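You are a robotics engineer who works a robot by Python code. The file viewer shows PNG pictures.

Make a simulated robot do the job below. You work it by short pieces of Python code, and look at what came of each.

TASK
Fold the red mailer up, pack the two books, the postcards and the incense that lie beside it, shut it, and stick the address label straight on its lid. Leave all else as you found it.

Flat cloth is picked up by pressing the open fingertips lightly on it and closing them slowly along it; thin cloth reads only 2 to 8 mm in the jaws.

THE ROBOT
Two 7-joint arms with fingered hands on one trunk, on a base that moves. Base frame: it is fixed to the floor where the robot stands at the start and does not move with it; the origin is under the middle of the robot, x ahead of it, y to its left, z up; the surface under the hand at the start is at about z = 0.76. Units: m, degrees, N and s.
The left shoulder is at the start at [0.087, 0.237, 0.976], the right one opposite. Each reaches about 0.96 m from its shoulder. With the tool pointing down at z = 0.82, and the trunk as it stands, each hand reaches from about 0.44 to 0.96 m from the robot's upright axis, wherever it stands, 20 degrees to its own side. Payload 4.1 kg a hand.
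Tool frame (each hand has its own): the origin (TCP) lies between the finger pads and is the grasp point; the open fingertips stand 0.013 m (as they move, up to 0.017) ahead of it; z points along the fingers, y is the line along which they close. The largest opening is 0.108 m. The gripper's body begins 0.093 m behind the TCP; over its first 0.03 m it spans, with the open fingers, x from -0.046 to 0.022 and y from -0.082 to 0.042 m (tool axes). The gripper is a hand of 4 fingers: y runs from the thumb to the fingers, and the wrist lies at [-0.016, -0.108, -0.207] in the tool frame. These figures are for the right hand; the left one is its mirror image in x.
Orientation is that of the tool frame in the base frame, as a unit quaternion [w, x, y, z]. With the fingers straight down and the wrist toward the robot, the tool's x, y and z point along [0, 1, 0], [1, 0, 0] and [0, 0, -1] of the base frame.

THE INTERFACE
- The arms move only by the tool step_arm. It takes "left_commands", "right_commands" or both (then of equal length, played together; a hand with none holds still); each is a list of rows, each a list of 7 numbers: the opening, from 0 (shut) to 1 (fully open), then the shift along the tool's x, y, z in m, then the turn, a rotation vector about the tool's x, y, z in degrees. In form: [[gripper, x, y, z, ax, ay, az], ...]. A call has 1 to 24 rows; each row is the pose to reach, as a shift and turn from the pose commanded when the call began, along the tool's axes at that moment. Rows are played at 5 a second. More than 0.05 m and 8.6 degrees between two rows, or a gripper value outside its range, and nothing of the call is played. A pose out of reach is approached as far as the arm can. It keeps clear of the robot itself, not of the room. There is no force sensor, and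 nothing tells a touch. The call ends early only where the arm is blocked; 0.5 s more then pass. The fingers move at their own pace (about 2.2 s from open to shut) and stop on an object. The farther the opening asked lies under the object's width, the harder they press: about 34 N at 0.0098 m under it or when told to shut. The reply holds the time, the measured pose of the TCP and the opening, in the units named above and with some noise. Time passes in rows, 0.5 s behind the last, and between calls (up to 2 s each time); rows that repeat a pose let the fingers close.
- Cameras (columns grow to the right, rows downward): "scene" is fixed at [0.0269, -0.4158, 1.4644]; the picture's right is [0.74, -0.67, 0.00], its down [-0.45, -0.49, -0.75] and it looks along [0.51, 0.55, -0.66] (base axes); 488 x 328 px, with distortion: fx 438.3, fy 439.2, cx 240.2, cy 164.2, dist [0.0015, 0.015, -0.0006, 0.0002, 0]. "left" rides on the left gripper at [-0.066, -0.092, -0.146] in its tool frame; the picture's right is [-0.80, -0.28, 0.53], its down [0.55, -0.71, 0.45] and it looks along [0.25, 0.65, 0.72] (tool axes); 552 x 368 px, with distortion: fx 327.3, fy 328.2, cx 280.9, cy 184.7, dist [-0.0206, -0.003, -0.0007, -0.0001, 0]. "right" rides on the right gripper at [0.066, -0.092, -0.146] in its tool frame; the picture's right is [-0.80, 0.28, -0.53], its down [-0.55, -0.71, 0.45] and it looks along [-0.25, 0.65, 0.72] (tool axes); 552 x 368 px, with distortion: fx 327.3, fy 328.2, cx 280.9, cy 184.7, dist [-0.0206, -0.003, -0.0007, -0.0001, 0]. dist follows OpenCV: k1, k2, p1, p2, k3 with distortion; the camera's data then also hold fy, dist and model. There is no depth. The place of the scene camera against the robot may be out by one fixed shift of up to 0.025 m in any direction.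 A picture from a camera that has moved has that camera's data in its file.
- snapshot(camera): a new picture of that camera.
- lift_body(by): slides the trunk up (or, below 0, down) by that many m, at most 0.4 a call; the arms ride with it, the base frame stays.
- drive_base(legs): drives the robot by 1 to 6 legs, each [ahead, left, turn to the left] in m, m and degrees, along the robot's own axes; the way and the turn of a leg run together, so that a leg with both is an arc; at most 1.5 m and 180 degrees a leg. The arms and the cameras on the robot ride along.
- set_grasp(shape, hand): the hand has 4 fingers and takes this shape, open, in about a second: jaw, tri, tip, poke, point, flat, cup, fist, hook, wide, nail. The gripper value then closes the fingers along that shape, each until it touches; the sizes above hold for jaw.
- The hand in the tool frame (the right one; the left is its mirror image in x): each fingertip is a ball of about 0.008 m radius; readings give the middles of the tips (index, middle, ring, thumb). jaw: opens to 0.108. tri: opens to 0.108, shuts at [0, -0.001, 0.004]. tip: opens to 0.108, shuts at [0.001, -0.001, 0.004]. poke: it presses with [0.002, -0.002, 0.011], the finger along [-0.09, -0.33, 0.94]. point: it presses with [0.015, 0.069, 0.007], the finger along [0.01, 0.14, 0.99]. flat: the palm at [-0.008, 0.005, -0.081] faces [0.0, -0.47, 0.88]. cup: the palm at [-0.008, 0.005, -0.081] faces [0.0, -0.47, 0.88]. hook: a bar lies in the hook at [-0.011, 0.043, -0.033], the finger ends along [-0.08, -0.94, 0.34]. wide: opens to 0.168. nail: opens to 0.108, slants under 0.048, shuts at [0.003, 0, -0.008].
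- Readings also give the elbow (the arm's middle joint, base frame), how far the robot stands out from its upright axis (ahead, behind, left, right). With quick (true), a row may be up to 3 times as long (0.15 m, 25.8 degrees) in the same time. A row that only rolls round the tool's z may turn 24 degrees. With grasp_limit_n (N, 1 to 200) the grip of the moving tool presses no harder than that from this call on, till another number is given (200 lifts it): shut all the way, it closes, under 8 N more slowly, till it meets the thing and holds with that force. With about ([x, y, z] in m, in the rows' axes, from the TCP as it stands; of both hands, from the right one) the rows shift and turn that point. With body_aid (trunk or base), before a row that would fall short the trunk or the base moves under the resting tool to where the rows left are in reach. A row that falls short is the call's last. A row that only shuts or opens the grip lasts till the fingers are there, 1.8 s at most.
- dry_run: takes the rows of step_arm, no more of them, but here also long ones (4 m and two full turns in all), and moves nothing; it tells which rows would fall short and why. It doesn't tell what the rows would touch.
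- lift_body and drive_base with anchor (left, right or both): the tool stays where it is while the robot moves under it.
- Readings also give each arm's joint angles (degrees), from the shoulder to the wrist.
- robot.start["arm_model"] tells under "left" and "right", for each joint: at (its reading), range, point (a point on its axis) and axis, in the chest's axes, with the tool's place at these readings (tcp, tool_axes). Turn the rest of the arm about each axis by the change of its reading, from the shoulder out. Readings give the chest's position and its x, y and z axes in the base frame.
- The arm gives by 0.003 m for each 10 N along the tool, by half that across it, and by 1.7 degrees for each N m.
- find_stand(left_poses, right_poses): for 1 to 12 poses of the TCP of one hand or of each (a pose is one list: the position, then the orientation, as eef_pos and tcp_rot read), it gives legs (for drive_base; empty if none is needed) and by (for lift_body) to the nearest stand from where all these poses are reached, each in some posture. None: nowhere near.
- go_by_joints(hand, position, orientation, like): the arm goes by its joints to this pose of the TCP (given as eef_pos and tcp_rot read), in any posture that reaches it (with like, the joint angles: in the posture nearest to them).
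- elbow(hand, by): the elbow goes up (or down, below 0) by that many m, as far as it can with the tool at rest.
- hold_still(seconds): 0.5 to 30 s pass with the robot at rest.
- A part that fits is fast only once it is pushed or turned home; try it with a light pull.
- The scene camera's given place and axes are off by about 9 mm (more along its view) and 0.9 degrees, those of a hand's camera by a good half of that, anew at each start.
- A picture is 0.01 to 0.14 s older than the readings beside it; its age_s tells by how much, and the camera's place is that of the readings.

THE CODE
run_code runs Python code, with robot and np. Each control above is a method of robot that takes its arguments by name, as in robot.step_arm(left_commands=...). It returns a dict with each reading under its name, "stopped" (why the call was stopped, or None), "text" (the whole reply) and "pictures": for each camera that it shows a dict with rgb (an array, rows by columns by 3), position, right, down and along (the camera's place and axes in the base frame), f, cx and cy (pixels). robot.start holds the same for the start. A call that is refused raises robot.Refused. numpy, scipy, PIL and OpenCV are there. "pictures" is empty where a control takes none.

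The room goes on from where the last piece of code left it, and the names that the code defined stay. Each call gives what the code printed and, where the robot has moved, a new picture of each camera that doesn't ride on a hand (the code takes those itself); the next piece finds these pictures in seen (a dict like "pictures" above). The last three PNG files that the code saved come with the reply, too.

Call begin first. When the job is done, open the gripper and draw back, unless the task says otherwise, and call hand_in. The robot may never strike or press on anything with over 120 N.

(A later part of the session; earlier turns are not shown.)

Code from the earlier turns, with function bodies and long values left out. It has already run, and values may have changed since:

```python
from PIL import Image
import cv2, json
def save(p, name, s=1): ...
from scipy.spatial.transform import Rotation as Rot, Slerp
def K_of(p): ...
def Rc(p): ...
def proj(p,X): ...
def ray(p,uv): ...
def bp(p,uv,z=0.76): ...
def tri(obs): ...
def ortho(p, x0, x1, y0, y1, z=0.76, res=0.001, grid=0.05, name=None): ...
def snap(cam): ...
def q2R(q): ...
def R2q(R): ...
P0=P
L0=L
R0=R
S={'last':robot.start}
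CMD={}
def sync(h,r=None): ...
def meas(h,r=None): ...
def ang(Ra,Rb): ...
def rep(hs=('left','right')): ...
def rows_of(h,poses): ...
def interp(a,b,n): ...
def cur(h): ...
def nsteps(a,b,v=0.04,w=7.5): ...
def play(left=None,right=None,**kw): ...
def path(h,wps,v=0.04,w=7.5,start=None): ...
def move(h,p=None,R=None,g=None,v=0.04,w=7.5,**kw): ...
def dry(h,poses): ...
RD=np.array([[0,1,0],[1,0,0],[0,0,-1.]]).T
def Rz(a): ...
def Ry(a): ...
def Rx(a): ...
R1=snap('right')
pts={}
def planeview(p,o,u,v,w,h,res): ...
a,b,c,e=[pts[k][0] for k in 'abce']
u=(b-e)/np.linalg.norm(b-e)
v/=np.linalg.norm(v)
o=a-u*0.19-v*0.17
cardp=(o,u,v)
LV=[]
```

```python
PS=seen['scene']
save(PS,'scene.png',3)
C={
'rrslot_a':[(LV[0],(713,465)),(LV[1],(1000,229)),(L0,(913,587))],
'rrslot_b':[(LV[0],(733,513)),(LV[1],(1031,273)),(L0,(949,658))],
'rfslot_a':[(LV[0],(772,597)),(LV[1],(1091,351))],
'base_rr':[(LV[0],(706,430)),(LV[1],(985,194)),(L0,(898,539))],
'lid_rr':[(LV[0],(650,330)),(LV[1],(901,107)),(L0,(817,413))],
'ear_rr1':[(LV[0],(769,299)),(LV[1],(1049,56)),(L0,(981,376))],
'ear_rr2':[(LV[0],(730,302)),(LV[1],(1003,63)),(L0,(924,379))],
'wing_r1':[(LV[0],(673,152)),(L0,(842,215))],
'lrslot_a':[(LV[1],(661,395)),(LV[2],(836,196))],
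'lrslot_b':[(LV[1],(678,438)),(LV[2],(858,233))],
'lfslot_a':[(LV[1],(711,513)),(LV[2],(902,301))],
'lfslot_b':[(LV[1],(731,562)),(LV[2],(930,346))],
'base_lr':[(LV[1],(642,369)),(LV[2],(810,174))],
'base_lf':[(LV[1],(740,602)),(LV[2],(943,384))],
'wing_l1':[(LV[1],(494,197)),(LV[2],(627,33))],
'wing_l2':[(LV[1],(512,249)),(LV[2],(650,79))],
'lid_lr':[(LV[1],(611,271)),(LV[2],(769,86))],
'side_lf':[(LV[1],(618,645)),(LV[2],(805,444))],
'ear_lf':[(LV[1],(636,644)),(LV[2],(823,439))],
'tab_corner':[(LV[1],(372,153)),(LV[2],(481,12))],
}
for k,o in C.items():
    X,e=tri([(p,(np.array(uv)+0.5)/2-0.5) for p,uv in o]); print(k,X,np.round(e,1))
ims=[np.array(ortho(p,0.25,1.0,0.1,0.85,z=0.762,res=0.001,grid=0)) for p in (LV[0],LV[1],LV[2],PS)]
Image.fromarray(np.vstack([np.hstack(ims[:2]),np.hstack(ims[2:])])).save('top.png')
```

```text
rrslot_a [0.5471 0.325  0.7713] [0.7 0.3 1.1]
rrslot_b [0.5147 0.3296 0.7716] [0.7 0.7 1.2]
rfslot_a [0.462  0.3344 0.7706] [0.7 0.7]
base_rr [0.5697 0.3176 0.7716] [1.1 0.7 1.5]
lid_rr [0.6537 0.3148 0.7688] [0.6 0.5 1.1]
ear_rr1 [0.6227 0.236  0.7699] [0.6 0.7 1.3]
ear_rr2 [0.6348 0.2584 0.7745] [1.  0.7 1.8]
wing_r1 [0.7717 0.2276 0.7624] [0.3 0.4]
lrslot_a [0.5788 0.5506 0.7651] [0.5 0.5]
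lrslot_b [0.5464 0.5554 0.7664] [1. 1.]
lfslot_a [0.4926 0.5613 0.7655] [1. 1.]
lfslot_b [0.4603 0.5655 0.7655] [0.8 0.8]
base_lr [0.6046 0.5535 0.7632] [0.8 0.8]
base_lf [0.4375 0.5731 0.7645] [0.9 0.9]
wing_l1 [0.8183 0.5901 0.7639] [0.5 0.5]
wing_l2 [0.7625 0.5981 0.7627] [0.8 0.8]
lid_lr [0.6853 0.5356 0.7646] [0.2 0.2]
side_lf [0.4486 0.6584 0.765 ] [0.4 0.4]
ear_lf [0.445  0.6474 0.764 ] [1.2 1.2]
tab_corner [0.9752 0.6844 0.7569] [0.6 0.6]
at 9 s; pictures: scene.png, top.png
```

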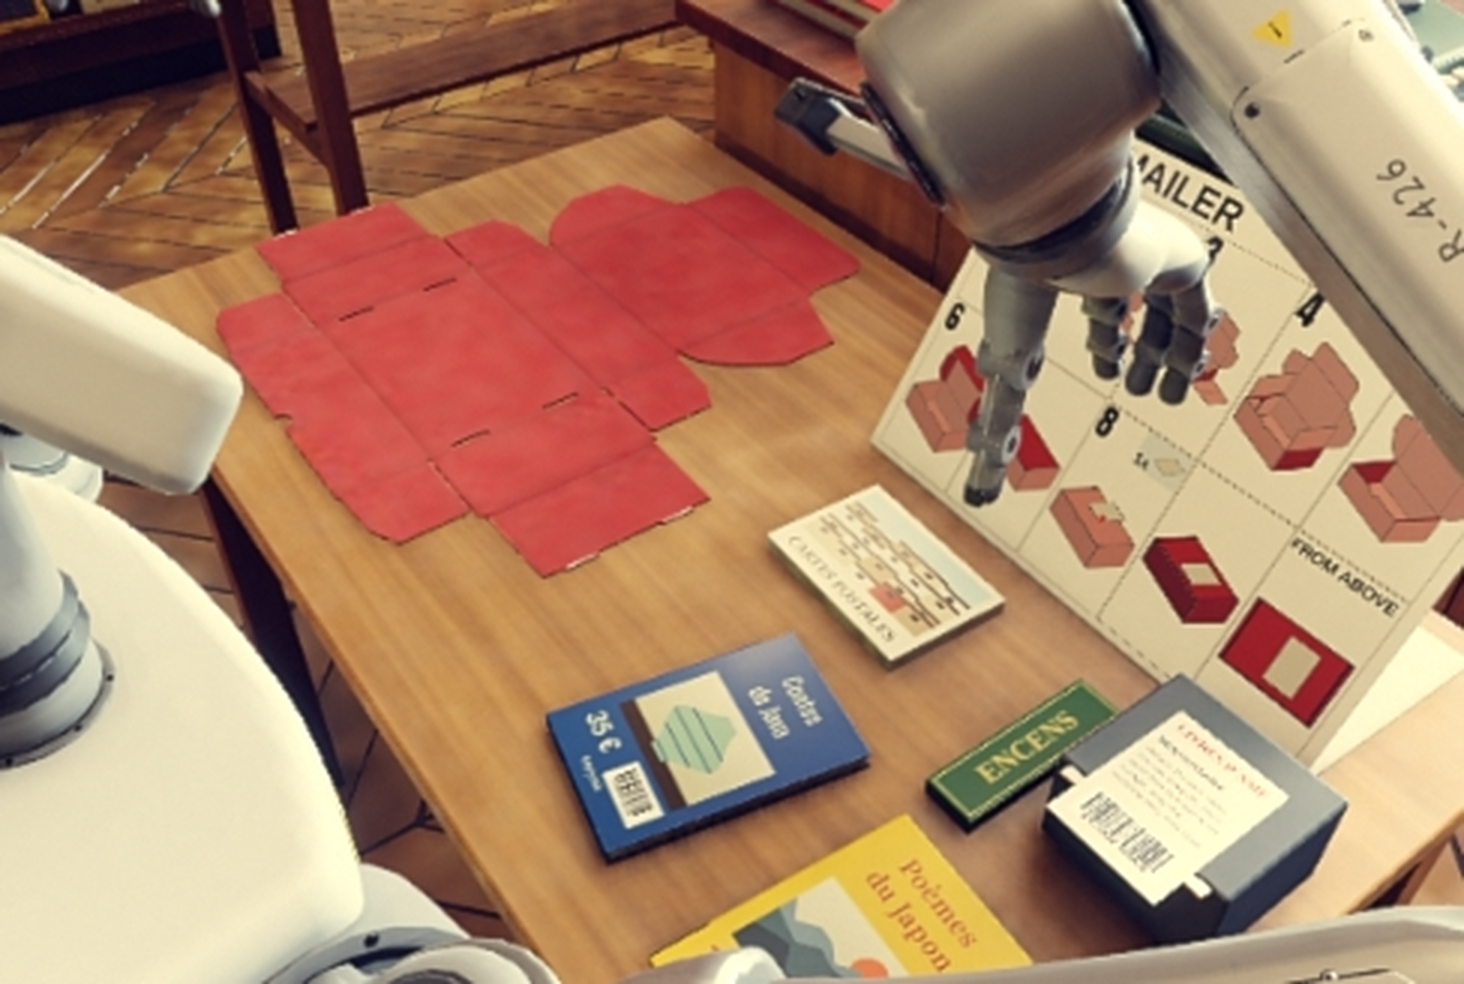

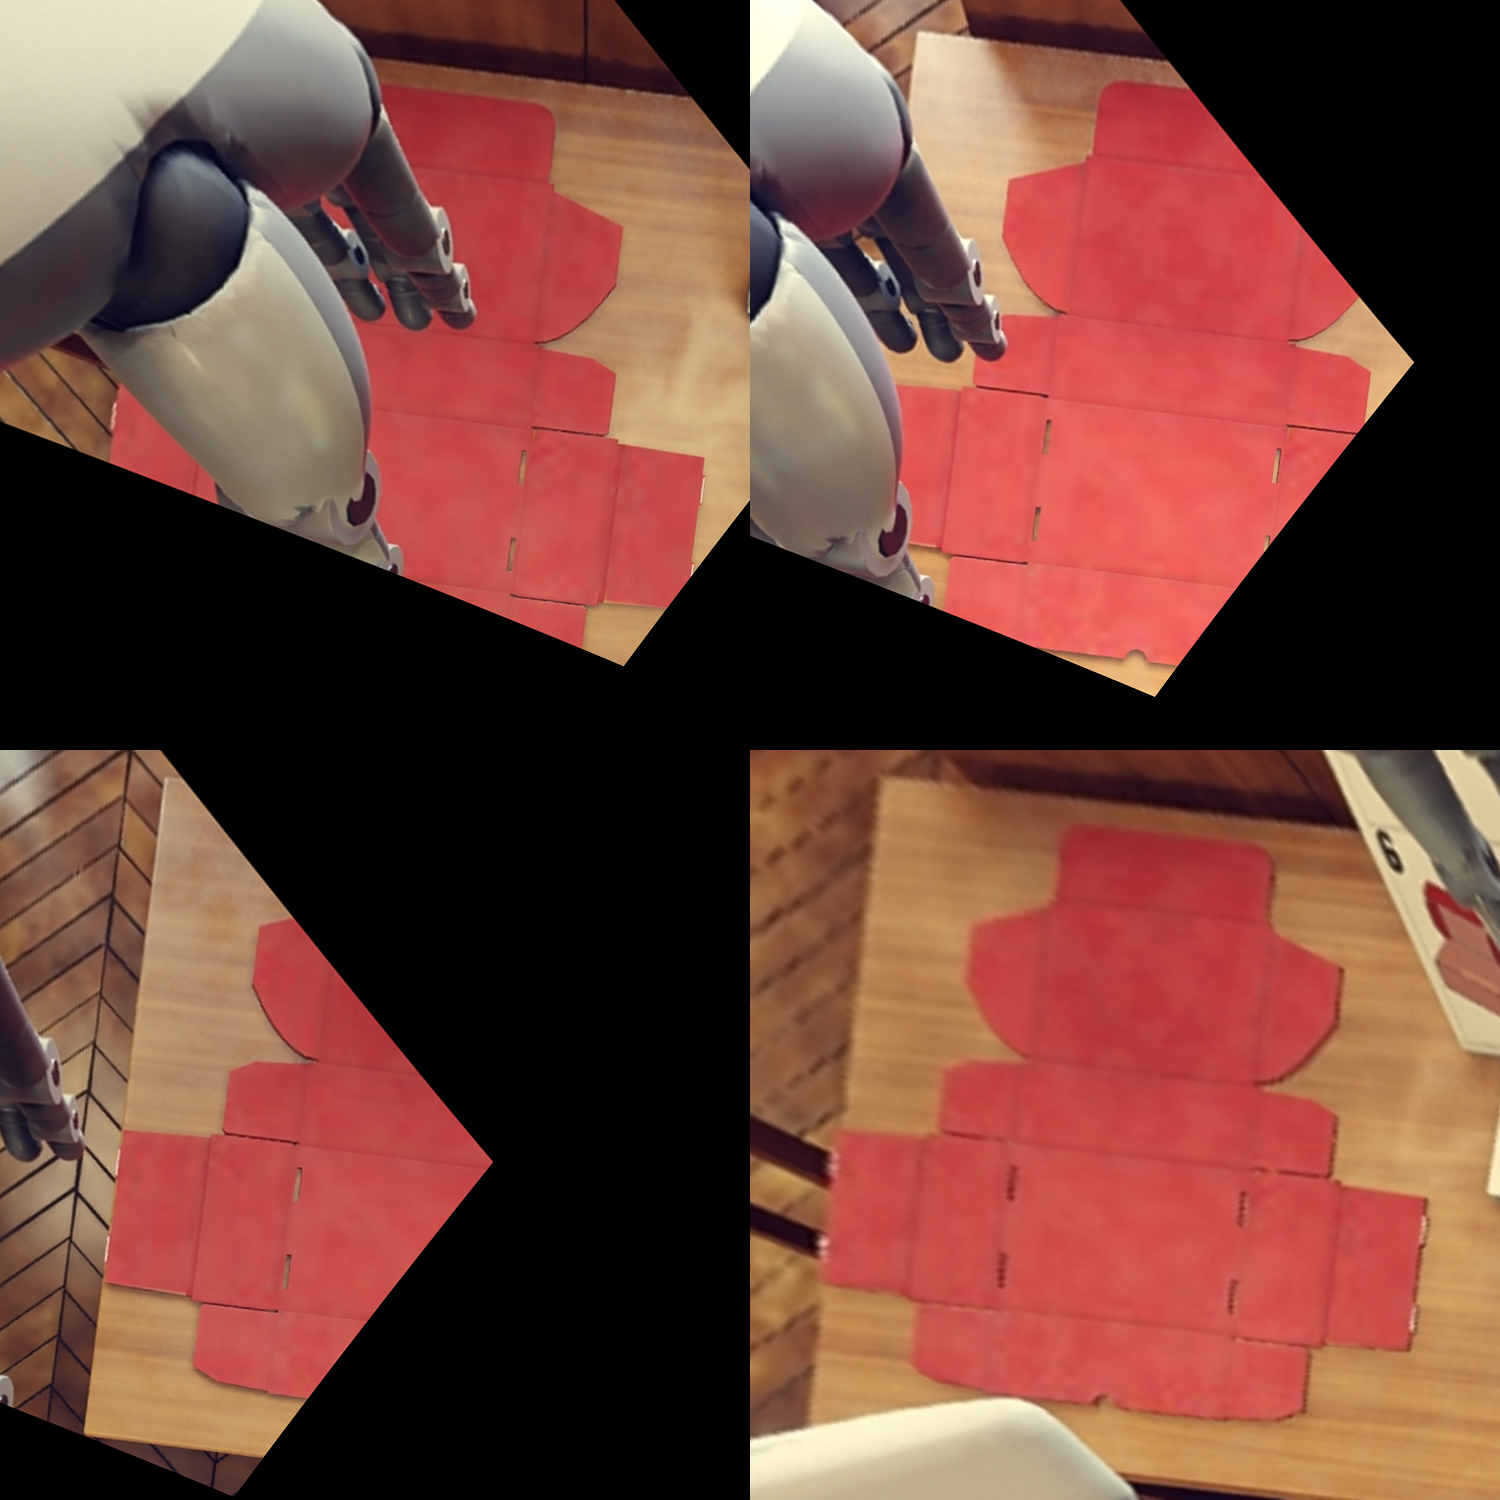

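```python
def shot(h):
    r=robot.hold_still(seconds=0.5); S['last']=r
    p=snap(h); p['tcp']=meas(h,r); p['cam']=h; return p
CV={'left':[],'right':[]}
for p,R in [([0.45,-0.30,1.05],Rz(20)@Ry(15)@RD),([0.40,-0.15,1.0],Rz(0)@Ry(20)@RD),([0.45,-0.05,1.0],Rz(-25)@Ry(10)@RD),([0.52,-0.2,0.98],Rz(50)@Ry(15)@RD),([0.58,-0.12,1.02],Rz(80)@Ry(20)@RD),([0.45,0.1,1.0],Rz(40)@Ry(10)@RD),([0.42,-0.33,1.05],Rz(0)@Ry(10)@RD)]:
    t=dry('right',[(p,R,1)])
    if t.startswith('every'):
        move('right',p,R); CV['right'].append(shot('right')); rep(['right'])
    else: print(t)
def sheet(ps,name,n=3,s=1):
    ims=[p['rgb'] if isinstance(p,dict) else np.array(p) for p in ps]
    H=max(i.shape[0] for i in ims); W=max(i.shape[1] for i in ims)
    m=(len(ims)+n-1)//n; out=np.zeros((m*H,n*W,3),np.uint8)
    for k,i in enumerate(ims): out[(k//n)*H:(k//n)*H+i.shape[0],(k%n)*W:(k%n)*W+i.shape[1]]=i[...,:3]
    im=Image.fromarray(out)
    if s!=1: im=im.resize((int(im.width*s),int(im.height*s)),Image.LANCZOS)
    im.save(name)
sheet(CV['right'],'r.png')
```

```text
right p [ 0.4493 -0.301   1.0508] err [-0.7 -1.   0.8] mm ang 0.3 w 0.1078 q [88.1, 88.5, -44.7, 104.4, -71.8, 99.9, -156.3] elb [0.237, -0.5694, 1.1096]
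t 10.4 stopped None
right p [ 0.4007 -0.1505  1.0009] err [ 0.7 -0.5  0.9] mm ang 0.3 w 0.1078 q [100.7, 69.1, -54.8, 117.5, -73.1, 103.1, -105.8] elb [0.3396, -0.4836, 1.1384]
t 13.0 stopped None
right p [ 0.4492 -0.0487  1.0017] err [-0.8  1.3  1.7] mm ang 0.1 w 0.1078 q [119.7, 52.9, -75.4, 109.2, -78.8, 100.5, -74.5] elb [0.3705, -0.3705, 1.2195]
t 15.0 stopped None
right hand would fall short: row 1 (row 1: joint 7 at its end (1 is at the shoulder); short by 0.005 m and 2.0 degrees; another posture of the arm reaches the last pose; with body_aid the robot looks for a place from which the rows are in reach)
right fingertips at the last pose, as now bent (base frame): [[0.55, -0.151, 0.961], [0.566, -0.162, 0.961], [0.58, -0.173, 0.965], [0.487, -0.251, 0.995]]
right hand would fall short: row 1 (row 1: joint 7 at its end (1 is at the shoulder); short by 0.04 m and 28.0 degrees; another posture of the arm reaches the last pose; with body_aid the robot looks for a place from which the rows are in reach)
right fingertips at the last pose, as now bent (base frame): [[0.581, -0.064, 0.997], [0.6, -0.067, 0.996], [0.618, -0.068, 1.0], [0.577, -0.179, 1.04]]
right p [0.4509 0.1    1.0011] err [ 0.9 -0.   1.1] mm ang 0.2 w 0.1078 q [111.9, 37.6, -64.6, 96.9, -82.2, 82.3, -132.1] elb [0.4252, -0.2878, 1.1701]
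t 17.8 stopped None
right p [ 0.4205 -0.3323  1.0502] err [ 0.5 -2.3  0.2] mm ang 0.4 w 0.1078 q [99.3, 100.1, -57.6, 112.3, -73.6, 95.8, -140.8] elb [0.1604, -0.5813, 1.1328]
t 21.3 stopped None
at 21 s; pictures: scene, r.png
```

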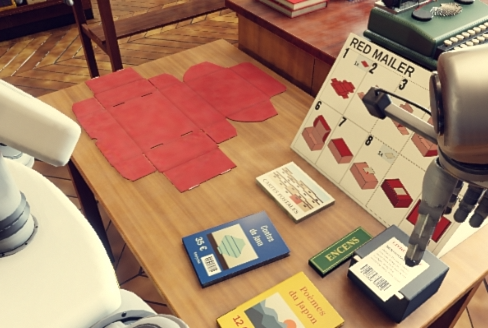

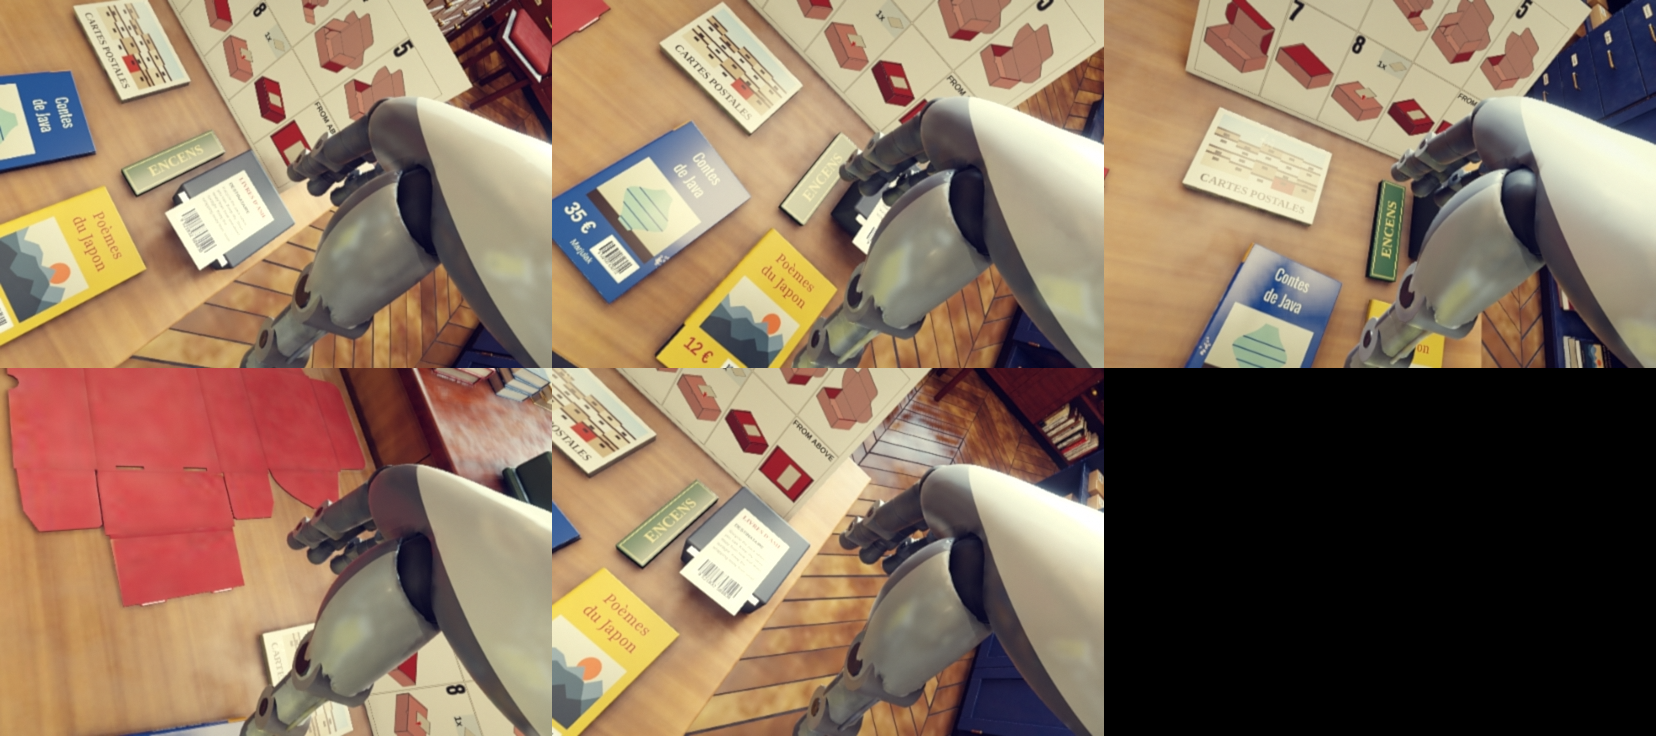

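```python
AM=robot.start['arm_model']
def chest(r=None):
    r=r or S['last']; return np.array(r['chest position']),np.array(r['chest axes']).T
def fk(h,q,ch=None,allp=False):
    m=AM[h]; Rr=np.eye(3); t=np.zeros(3); pts=[]; axs=[]
    for i in range(7):
        a=np.array(m['axis'][i]); a/=np.linalg.norm(a); p=np.array(m['point'][i])
        pts.append(Rr@p+t); axs.append(Rr@a)
        Ri=Rot.from_rotvec(a*np.radians(q[i]-m['at'][i])).as_matrix()
        t=Rr@(p-Ri@p)+t; Rr=Rr@Ri
    P_=Rr@np.array(m['tcp'])+t; R_=Rr@np.array(m['tool_axes']).T
    cp,cR=ch or chest()
    if allp: return cR@P_+cp,cR@R_,np.array(pts)@cR.T+cp,np.array(axs)@cR.T
    return cR@P_+cp,cR@R_
def ik(h,p,R,q0,ch=None,it=60,mid=0.02):
    rng=np.array(AM[h]['range']); q=np.array(q0,float); c=rng.mean(1); hw=(rng[:,1]-rng[:,0])/2
    for k in range(it):
        P_,R_,pts,axs=fk(h,q,ch,True)
        e=np.r_[p-P_,0.3*Rot.from_matrix(R@R_.T).as_rotvec()]
        J=np.vstack([np.cross(axs,P_-pts).T,0.3*axs.T])
        Jp=J.T@np.linalg.inv(J@J.T+1e-4*np.eye(6))
        dq=Jp@e+(np.eye(7)-Jp@J)@(-mid*5*((q-c)/hw)**5)*(k<it-8)
        dq=np.degrees(dq); dq*=min(1,15/np.abs(dq).max()); q=np.clip(q+dq,rng[:,0]+2,rng[:,1]-2)
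    P_,R_,pts,_=fk(h,q,ch,True)
    return q,np.linalg.norm(P_-p),ang(R_,R),pts
for h in ('left','right'):
    p,R=fk(h,S['last'][h+'_joint angles']); print(p-meas(h)[0],ang(R,meas(h)[1]))
for p,R in [([0.45,0.35,1.03],Rz(-20)@Ry(15)@RD),([0.45,0.15,1.02],Rz(-20)@Ry(15)@RD),([0.42,0.05,1.0],Rz(-50)@Ry(15)@RD),([0.50,0.1,1.03],Rz(-80)@Ry(15)@RD),([0.45,-0.02,1.0],Rz(-20)@Ry(0)@RD),([0.52,0.2,1.0],Rz(-50)@Ry(-10)@RD),([0.45,0.45,1.03],Rz(-10)@Ry(15)@RD)]:
    t=dry('left',[(p,R,1)])
    if t.startswith('every'):
        move('left',p,R); CV['left'].append(shot('left')); rep(['left'])
    else: print(t)
sheet(CV['left'],'l.png')
```

```text
[-0.0032 -0.      0.001 ] 0.334605328082482
[-0.0033 -0.0005  0.001 ] 0.33941961800353065
left p [0.4502 0.3479 1.032 ] err [ 0.2 -2.1  2. ] mm ang 0.3 w 0.1079 q [74.2, 95.0, -27.9, 125.5, 114.4, -97.0, 37.5] elb [0.1914, 0.588, 1.0957]
t 24.3 stopped None
left p [0.4487 0.1486 1.0215] err [-1.3 -1.4  1.5] mm ang 0.3 w 0.1079 q [94.5, 68.3, -41.6, 132.3, 109.0, -99.7, 70.1] elb [0.3477, 0.4906, 1.1177]
t 27.0 stopped None
left p [0.421  0.0476 1.0013] err [ 1.  -2.4  1.3] mm ang 0.2 w 0.1079 q [94.9, 53.3, -41.2, 132.1, 108.1, -94.0, 54.9] elb [0.4098, 0.417, 1.1]
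t 28.7 stopped None
left p [0.4997 0.0981 1.0309] err [-0.3 -1.9  0.9] mm ang 0.2 w 0.1079 q [89.4, 52.6, -35.0, 113.4, 114.3, -99.8, 9.2] elb [0.4168, 0.4246, 1.0705]
t 30.4 stopped None
left p [ 0.4508 -0.0208  1.0013] err [ 0.8 -0.8  1.3] mm ang 0.2 w 0.1079 q [101.4, 44.9, -51.6, 136.0, 85.1, -98.9, 92.8] elb [0.4312, 0.3553, 1.1232]
t 33.1 stopped None
left p [0.52   0.1994 1.0006] err [ 0.  -0.6  0.6] mm ang 0.5 w 0.1079 q [65.2, 81.0, -25.1, 132.0, 100.9, -68.2, 23.4] elb [0.2642, 0.5734, 1.032]
t 35.3 stopped None
left p [0.4482 0.4479 1.0315] err [-1.8 -2.1  1.5] mm ang 0.3 w 0.1079 q [61.5, 106.3, -23.9, 117.4, 113.4, -93.6, 28.4] elb [0.121, 0.5989, 1.1065]
t 38.3 stopped None
at 38 s; pictures: scene, l.png
```

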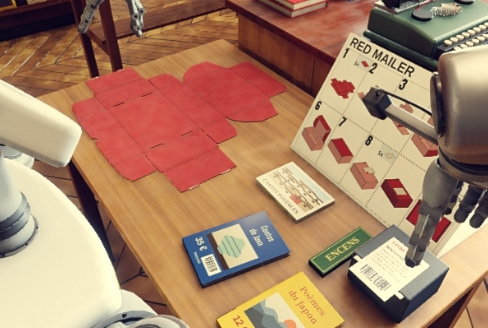

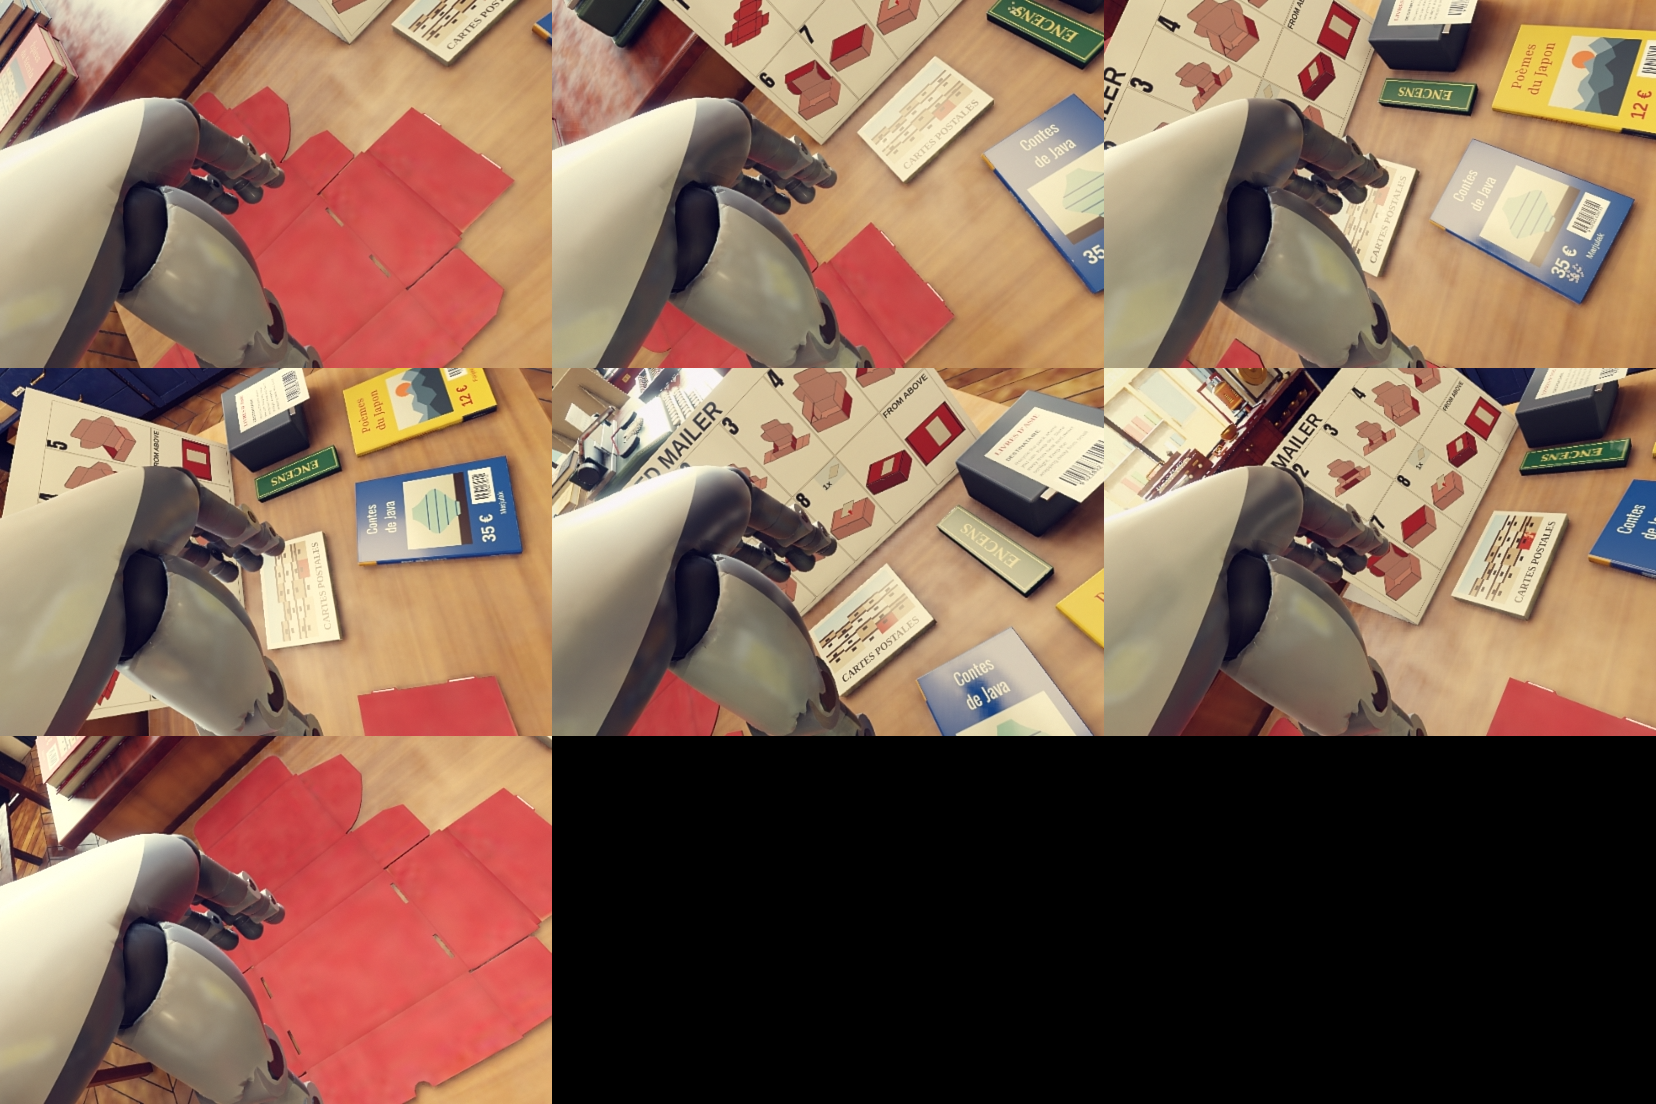

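```python
from scipy.optimize import least_squares
PS=seen['scene']; PS['cam']='scene'
for p in LV+[L0]: p['cam']='left'
for p in (R0,R1): p['cam']='right'
views=CV['left']+CV['right']+LV+[L0,R0,R1,PS]
hm={}
for h in ('left','right'):
    m=np.zeros((368,552),np.uint8)
    poly=np.array([(0,140),(140,92),(200,95),(215,120),(255,130),(292,165),(290,200),(270,215),(275,280),(330,345),(335,368),(0,368)])
    if h=='right': poly=np.c_[570-poly[:,0],poly[:,1]]; poly[0,0]=552; poly[-1,0]=552
    cv2.fillPoly(m,[poly.astype(np.int32)],255); hm[h]=cv2.dilate(m,np.ones((13,13),np.uint8))
hm['scene']=np.zeros((328,488),np.uint8)
planes=[(np.array([1.0,0.8,0.772]),np.array([0,-1.,0]),np.array([-1.,0,0]),1.25,0.8,0.0009),(cardp[0],cardp[1],cardp[2],0.48,0.32,0.0007)]
sift=cv2.SIFT_create(contrastThreshold=0.015)
F={}
for vi,p in enumerate(views):
    for pi,(o,u,v,w,h_,res) in enumerate(planes):
        im=np.array(planeview(p,o,u,v,w,h_,res).convert('L'))
        mk=np.array(planeview({**p,'rgb':255-hm[p['cam']]},o,u,v,w,h_,res))
        mk=cv2.erode((mk>250).astype(np.uint8)*255,np.ones((15,15),np.uint8))
        kp,de=sift.detectAndCompute(im,mk)
        if de is None or len(kp)<3: continue
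        ab=np.array([k.pt for k in kp])*res; X=o+ab[:,:1]*u+ab[:,1:]*v
        sz=np.array([k.size for k in kp]); ok=sz<25
        F[vi,pi]=(X[ok],proj(p,X)[ok],de[ok])
M=[]
bf=cv2.BFMatcher()
for pi in (0,1):
  for i in range(len(views)):
    for j in range(i+1,len(views)):
        if (i,pi) not in F or (j,pi) not in F or len(F[j,pi][2])<3 or len(F[i,pi][2])<3: continue
        for m,n in bf.knnMatch(F[i,pi][2],F[j,pi][2],k=2):
            if m.distance<0.65*n.distance and np.linalg.norm(F[i,pi][0][m.queryIdx]-F[j,pi][0][m.trainIdx])<(0.07 if j==len(views)-1 else 0.03):
                M.append((i,j,F[i,pi][1][m.queryIdx],F[j,pi][1][m.trainIdx]))
for k,o in C.items():
    for a in range(len(o)):
        for b in range(a+1,len(o)):
            ia=[i for i,v in enumerate(views) if v is o[a][0]][0]; ib=[i for i,v in enumerate(views) if v is o[b][0]][0]
            M.append((ia,ib,(np.array(o[a][1])+.5)/2-.5,(np.array(o[b][1])+.5)/2-.5))
print(len(M))
I=np.array([m[0] for m in M]);J=np.array([m[1] for m in M])
def nrm(p,uv): 
    n=cv2.undistortPoints(np.array(uv,float).reshape(-1,1,2),K_of(p),np.array(p['dist'])).reshape(2); d=np.r_[n,1]; return d/np.linalg.norm(d)
Di=np.array([nrm(views[m[0]],m[2]) for m in M]); Dj=np.array([nrm(views[m[1]],m[3]) for m in M])
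ci={'left':0,'right':1,'scene':2}
def poses(x):
    Rs=[];Ts=[]
    for k,p in enumerate(views):
        c=x[6*ci[p['cam']]:6*ci[p['cam']]+6]+x[18+6*k:24+6*k]
        R_=Rc(p); Rs.append(R_@Rot.from_rotvec(c[3:]).as_matrix()); Ts.append(p['position']+R_@c[:3])
    return np.array(Rs),np.array(Ts)
def epi(x):
    Rs,Ts=poses(x); a=np.einsum('nij,nj->ni',Rs[I],Di); b=np.einsum('nij,nj->ni',Rs[J],Dj); t=Ts[J]-Ts[I]
    n1=np.cross(t,a); n2=np.cross(t,b)
    return 330*np.einsum('ni,ni->n',n1,b)/np.sqrt((n1**2).sum(1)+(n2**2).sum(1))
sig=np.r_[[0.004]*3,[0.008]*3,[0.004]*3,[0.008]*3,[0.02]*3,[0.015]*3,np.tile([0.0004]*3+[0.001]*3,len(views))]
x=np.zeros(len(sig))
for sc in (3,1,0.5):
    def f(x):
        e=epi(x); return np.r_[np.sign(e)*np.sqrt(np.log1p((e/sc)**2))*sc/0.6,x/sig]
    x=least_squares(f,x,x_scale=sig).x
    print(np.median(np.abs(epi(x))))
print(np.median(np.abs(epi(x*0))))
for c in ci: print(c,x[6*ci[c]:6*ci[c]+3]*1000,np.degrees(x[6*ci[c]+3:6*ci[c]+6]))
print('scene matches',(J==len(views)-1).sum())
CAL={c:x[6*ci[c]:6*ci[c]+6].copy() for c in ci}
```

```text
8295
0.09644006677876289
0.0912964390863048
0.09080505295128441
1.6226276744098225
left [-3.0475 -4.3535  7.4157] [-0.0157 -0.1683  0.3046]
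right [-1.385   1.8459 -7.8178] [ 0.4444 -0.2653 -0.4004]
scene [ 5.3395 17.2396  2.9327] [0.2787 0.4228 0.5629]
scene matches 1008
at 38 s; pictures: none, as the robot has not moved
```

```python
def fix(p,cam=None):
    if p.get('fixed'): return p
    cam=cam or p['cam']; c=CAL[cam]; R_=Rc(p); R2=R_@Rot.from_rotvec(c[3:]).as_matrix()
    p['position']=p['position']+R_@c[:3]; p['right'],p['down'],p['along']=R2.T; p['fixed']=True; p['cam']=cam
    return p
Rs,Ts=poses(x)
for k,p in enumerate(views):
    p['position']=Ts[k]; p['right'],p['down'],p['along']=Rs[k].T; p['fixed']=True
CAL['scene']=CAL['scene']+x[-6:]
def snap(cam): return fix(dict(robot.snapshot(camera=cam)['pictures'][cam]),cam)
for k,o in C.items():
    X,e=tri([(p,(np.array(uv)+0.5)/2-0.5) for p,uv in o]); print(k,X,np.round(e,1))
ims=[np.array(ortho(p,0.25,1.0,0.1,0.85,z=0.762,res=0.001,grid=0)) for p in (CV['left'][6],CV['right'][3],LV[2],PS)]
Image.fromarray(np.vstack([np.hstack(ims[:2]),np.hstack(ims[2:])])).save('top.png')
```

```text
rrslot_a [0.556  0.3286 0.7651] [0.3 0.8 0.9]
rrslot_b [0.5234 0.3332 0.7654] [0.3 0.2 0.5]
rfslot_a [0.4702 0.3385 0.7649] [0.3 0.2]
base_rr [0.5788 0.321  0.7654] [0.7 0.4 1.3]
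lid_rr [0.6632 0.3179 0.763 ] [0.4 0.6 0.6]
ear_rr1 [0.6319 0.2386 0.7632] [0.2 0.5 0.5]
ear_rr2 [0.6441 0.2611 0.7681] [0.6 0.9 1.4]
wing_r1 [0.7764 0.231  0.7639] [0.1 0. ]
lrslot_a [0.5861 0.5542 0.762 ] [0.2 0.2]
lrslot_b [0.5537 0.5591 0.7633] [0.3 0.3]
lfslot_a [0.5001 0.5652 0.7624] [0.3 0.3]
lfslot_b [0.4678 0.5696 0.7626] [0.1 0.1]
base_lr [0.6117 0.557  0.7602] [0.2 0.1]
base_lf [0.4451 0.5773 0.7616] [0.2 0.1]
wing_l1 [0.8248 0.5926 0.7613] [0.1 0.2]
wing_l2 [0.7692 0.6009 0.76  ] [0.2 0.2]
lid_lr [0.6921 0.5389 0.7616] [0.4 0.5]
side_lf [0.4565 0.6622 0.763 ] [0.2 0.3]
ear_lf [0.4528 0.6512 0.7619] [0.5 0.5]
tab_corner [0.9814 0.686  0.7549] [0. 0.]
at 38 s; pictures: top.png
```

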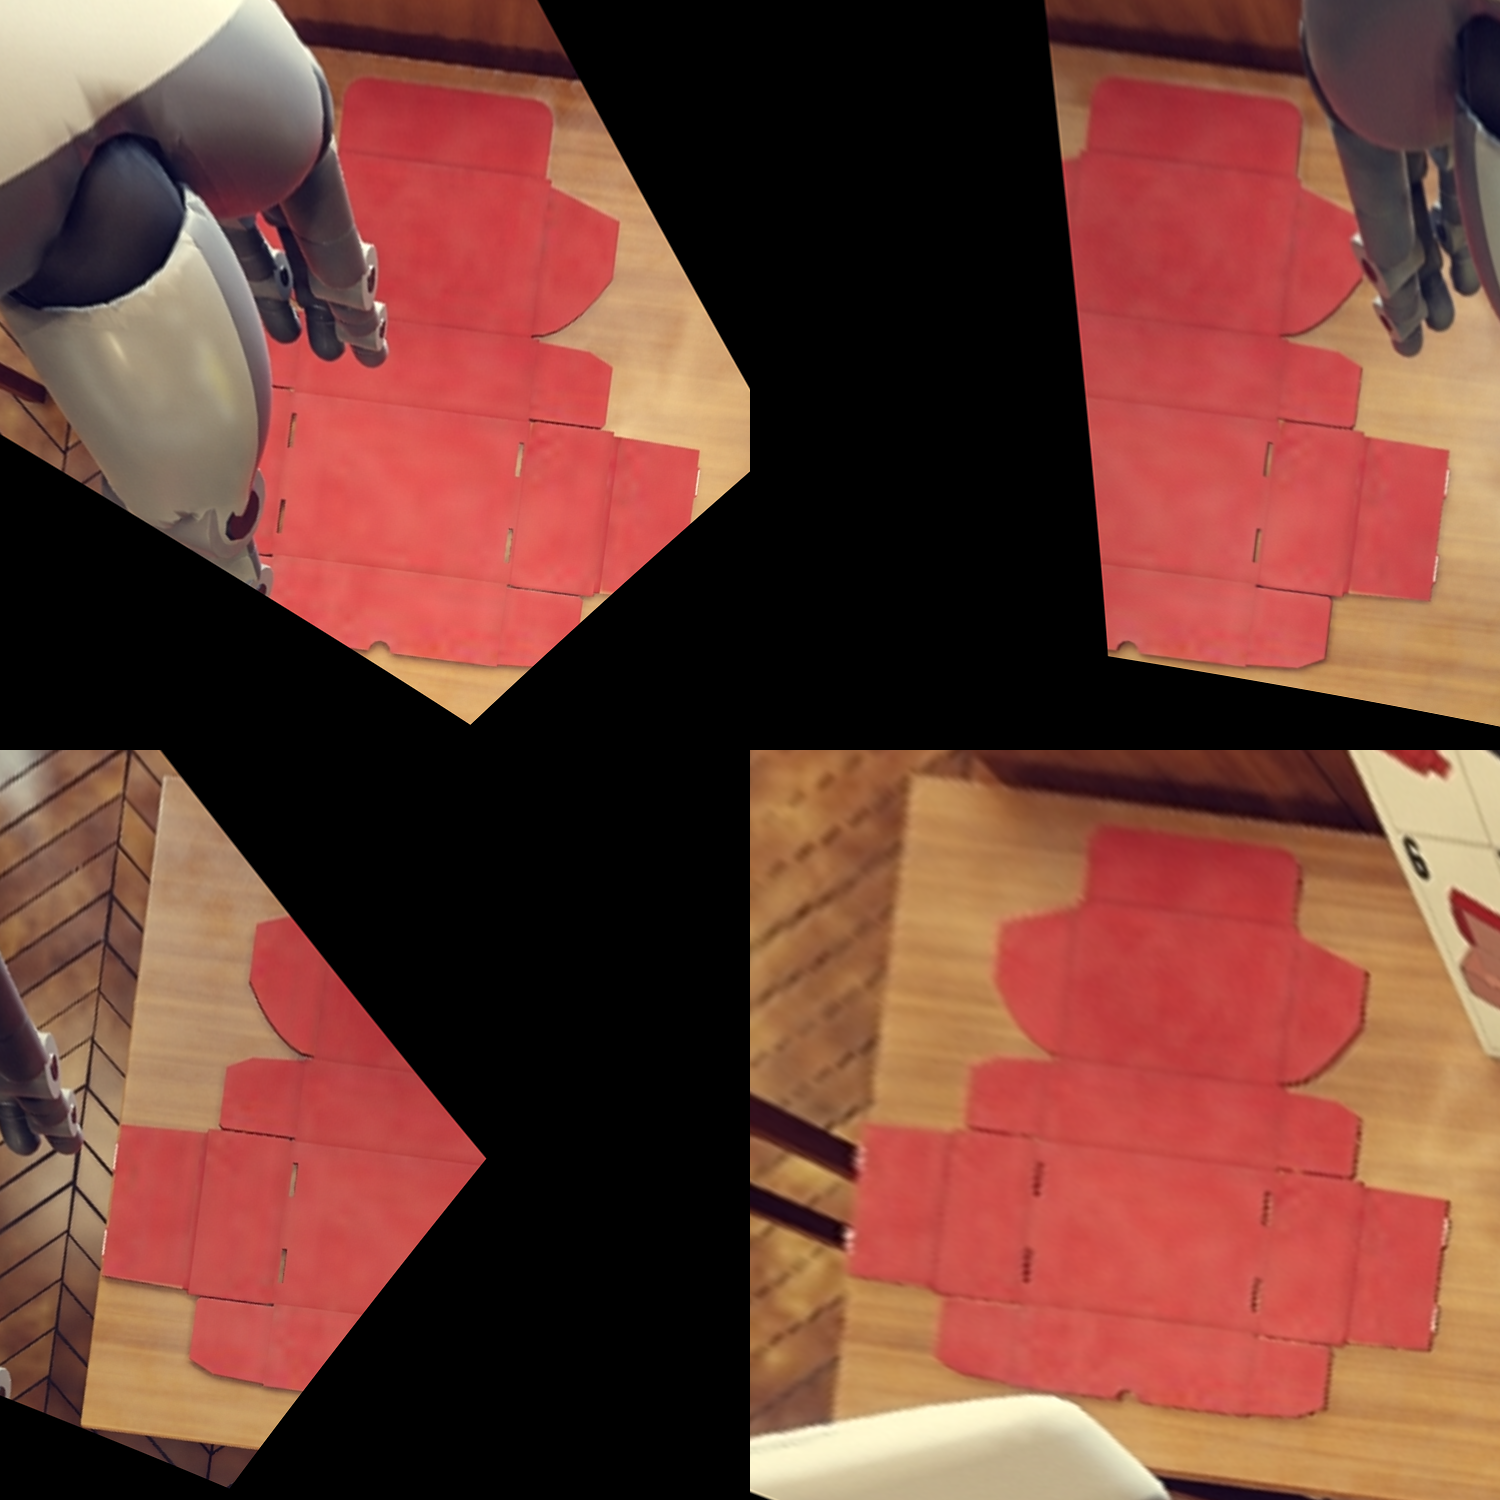

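```python
ZT=0.76
BOX=dict(c=np.array([0.5122,0.4490,ZT]),yaw=-7.4)
def B(u,v,w=0,box=None):
    b=box or BOX; return b['c']+Rz(b['yaw'])@np.array([u,v,w])
def toB(X,box=None):
    b=box or BOX; return (np.array(X)-b['c'])@Rz(b['yaw'])
def orthoB(p,u0,u1,v0,v1,w=0.002,res=0.0005,grid=0.02,box=None):
    b=box or BOX
    Rb=Rz(b['yaw']); q={**p,'position':toB(p['position'],b),'right':p['right']@Rb,'down':p['down']@Rb,'along':p['along']@Rb}
    return ortho(q,u0,u1,v0,v1,w,res,grid)
orthoB(CV['left'][6],-0.2,0.44,-0.32,0.16,w=0.003).save('a.png')
orthoB(CV['right'][3],-0.2,0.44,-0.32,0.16,w=0.003).save('b.png')
orthoB(LV[2],-0.24,0.44,-0.1,0.34,w=0.003).save('c.png')
```

```text
at 38 s; pictures: a.png, b.png, c.png
```

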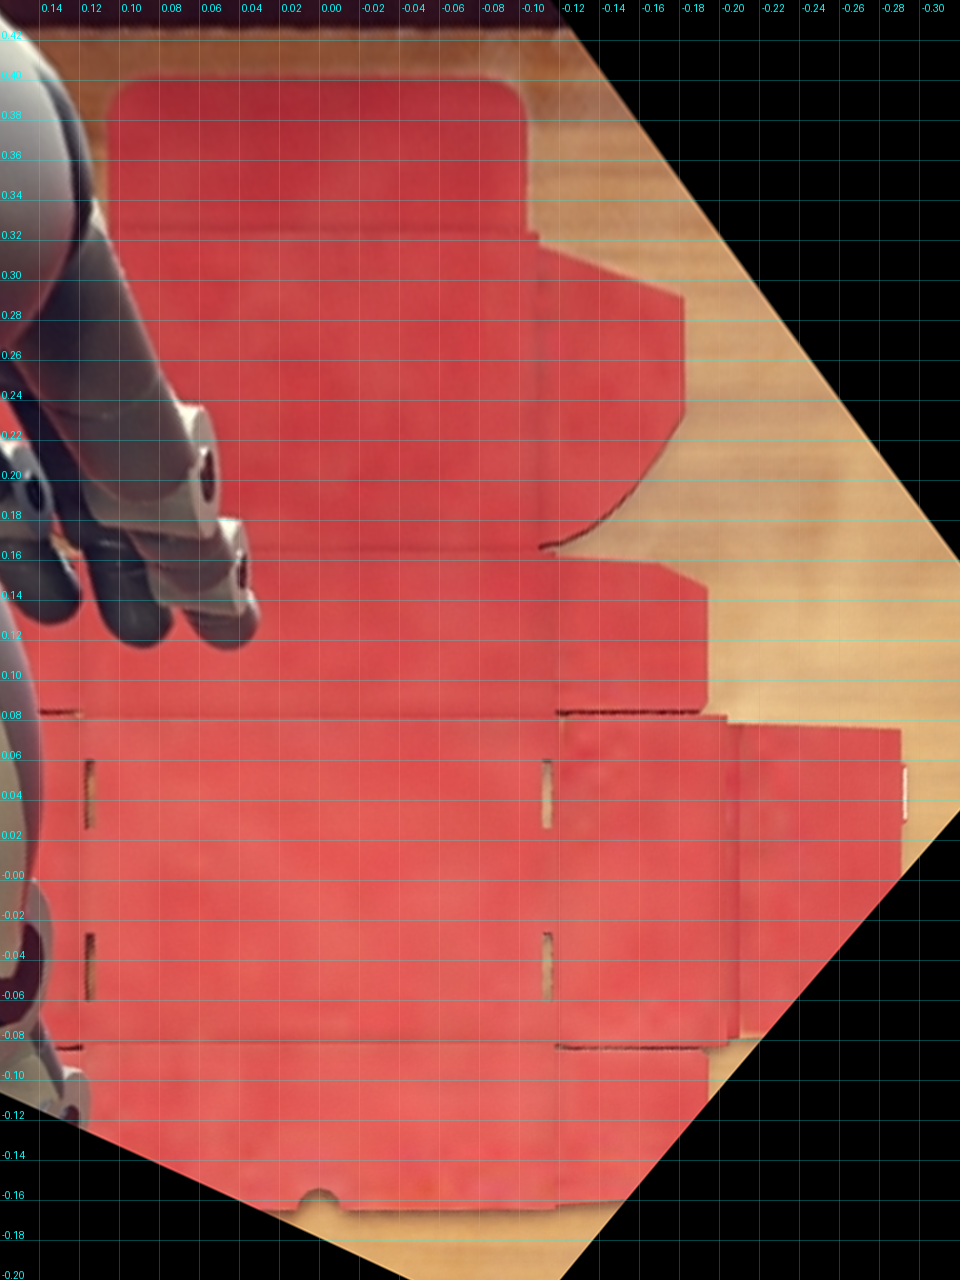

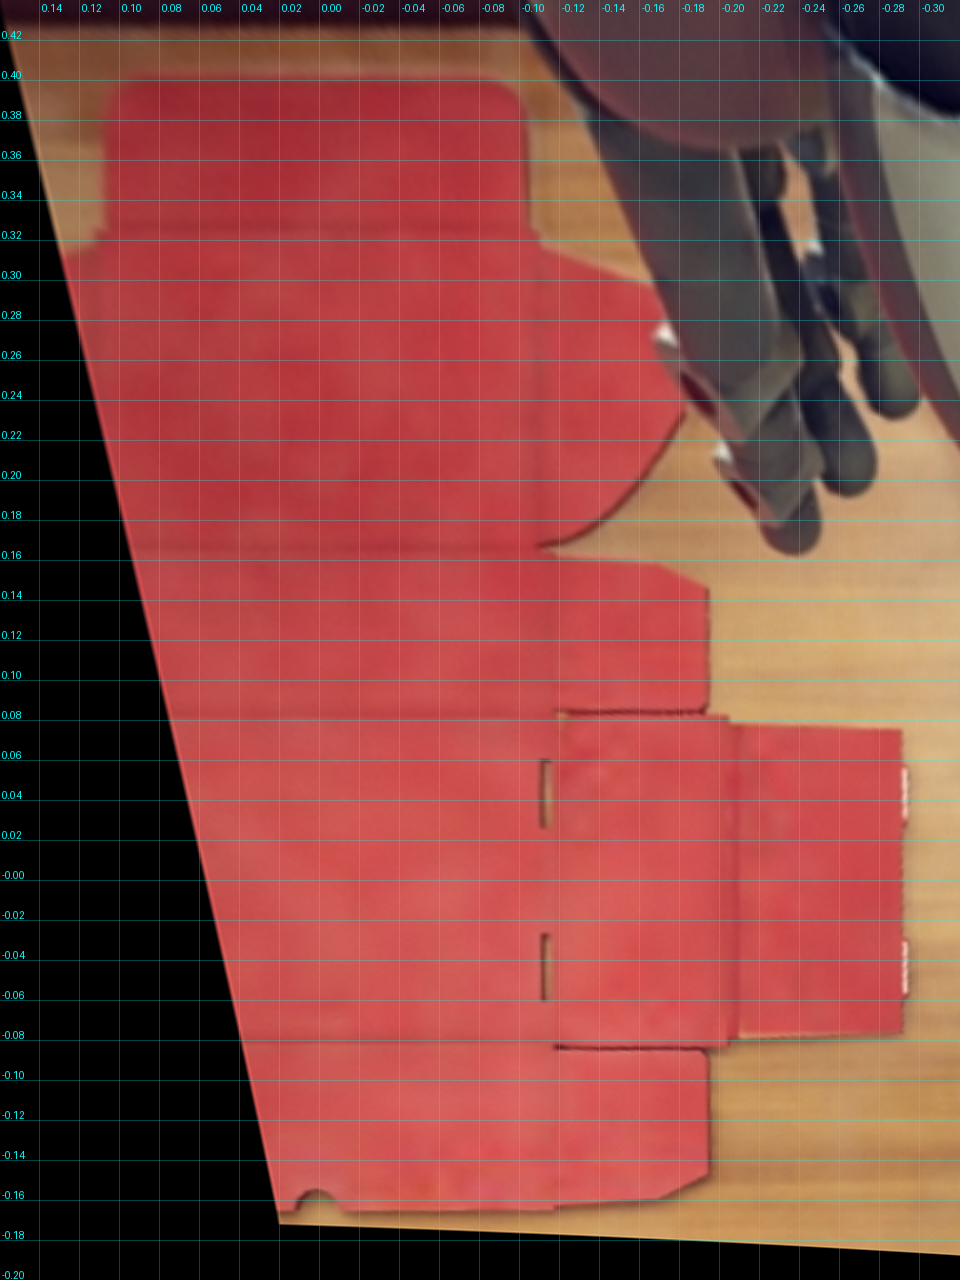

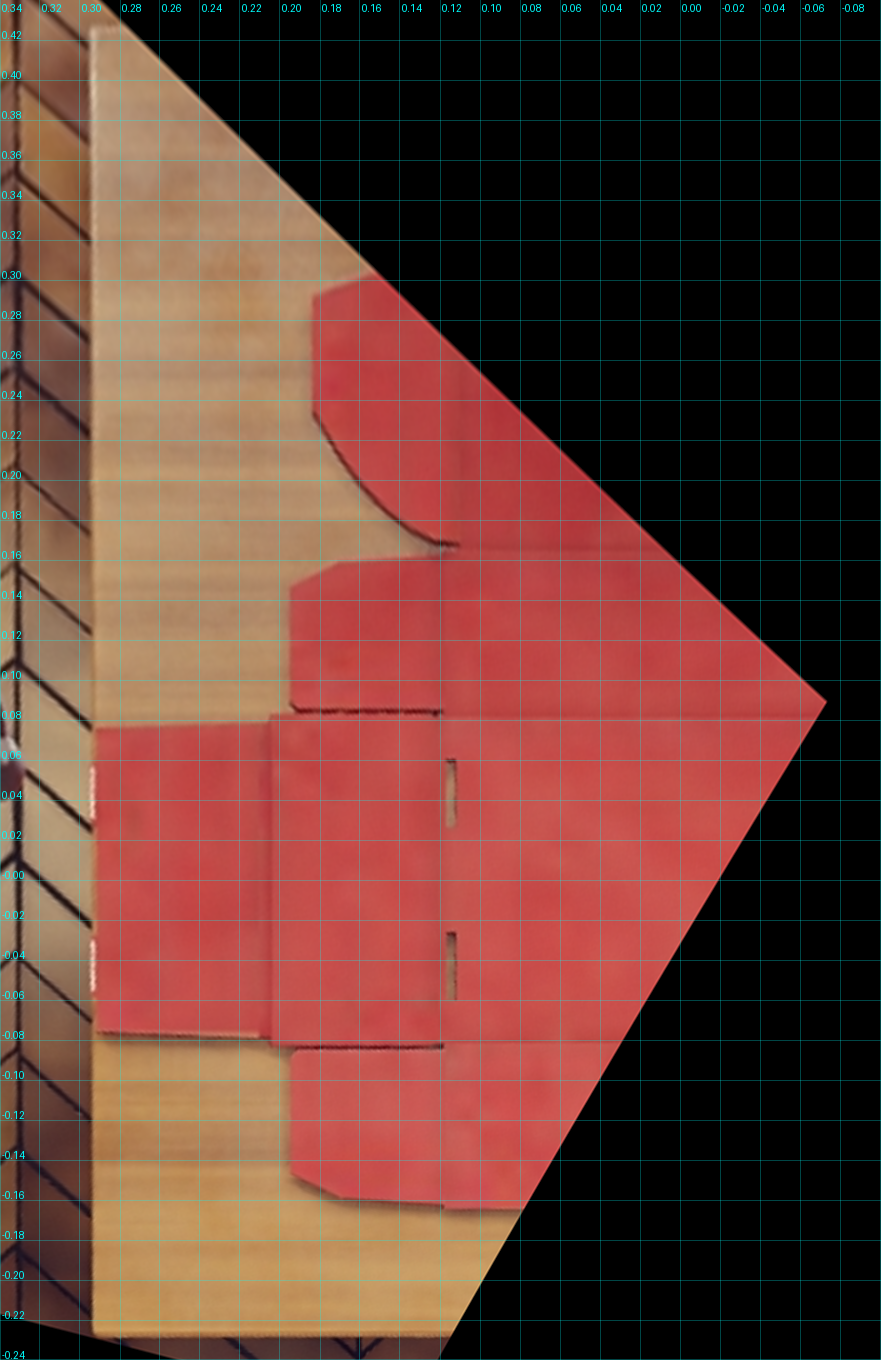

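```python
ims=[]
for p,R in [([0.40,0.60,1.1],Rz(40)@Ry(-15)@RD),([0.15,0.72,1.1],Rz(80)@Ry(-15)@RD),([-0.1,0.72,1.1],Rz(110)@Ry(-15)@RD)]:
    t=dry('left',[(p,R,1)])
    if t.startswith('every'):
        move('left',p,R); ims.append(shot('left')); rep(['left'])
    else: print(t)
SV=ims
sheet(ims,'l.png',2,1.4)
```

```text
left p [0.3985 0.5975 1.1029] err [-1.5 -2.5  2.9] mm ang 0.3 w 0.1079 q [66.2, 137.6, -44.5, 127.5, 86.3, -69.3, 62.9] elb [-0.0641, 0.5341, 1.1729]
t 40.9 stopped None
left p [0.1489 0.7166 1.101 ] err [-1.1 -3.4  1. ] mm ang 0.4 w 0.1079 q [115.3, 146.8, -70.8, 127.5, 63.4, -114.9, 59.4] elb [-0.1138, 0.556, 1.0101]
t 43.4 stopped None
left hand would fall short: row 1 (row 1: joint 2, 6 at its end (1 is at the shoulder); short by 0.248 m and 30.0 degrees; another posture of the arm reaches the last pose; with body_aid the robot looks for a place from which the rows are in reach)
left fingertips at the last pose, as now bent (base frame): [[-0.113, 0.776, 1.115], [-0.131, 0.771, 1.115], [-0.148, 0.764, 1.119], [-0.088, 0.66, 1.085]]
at 43 s; pictures: scene, l.png
```

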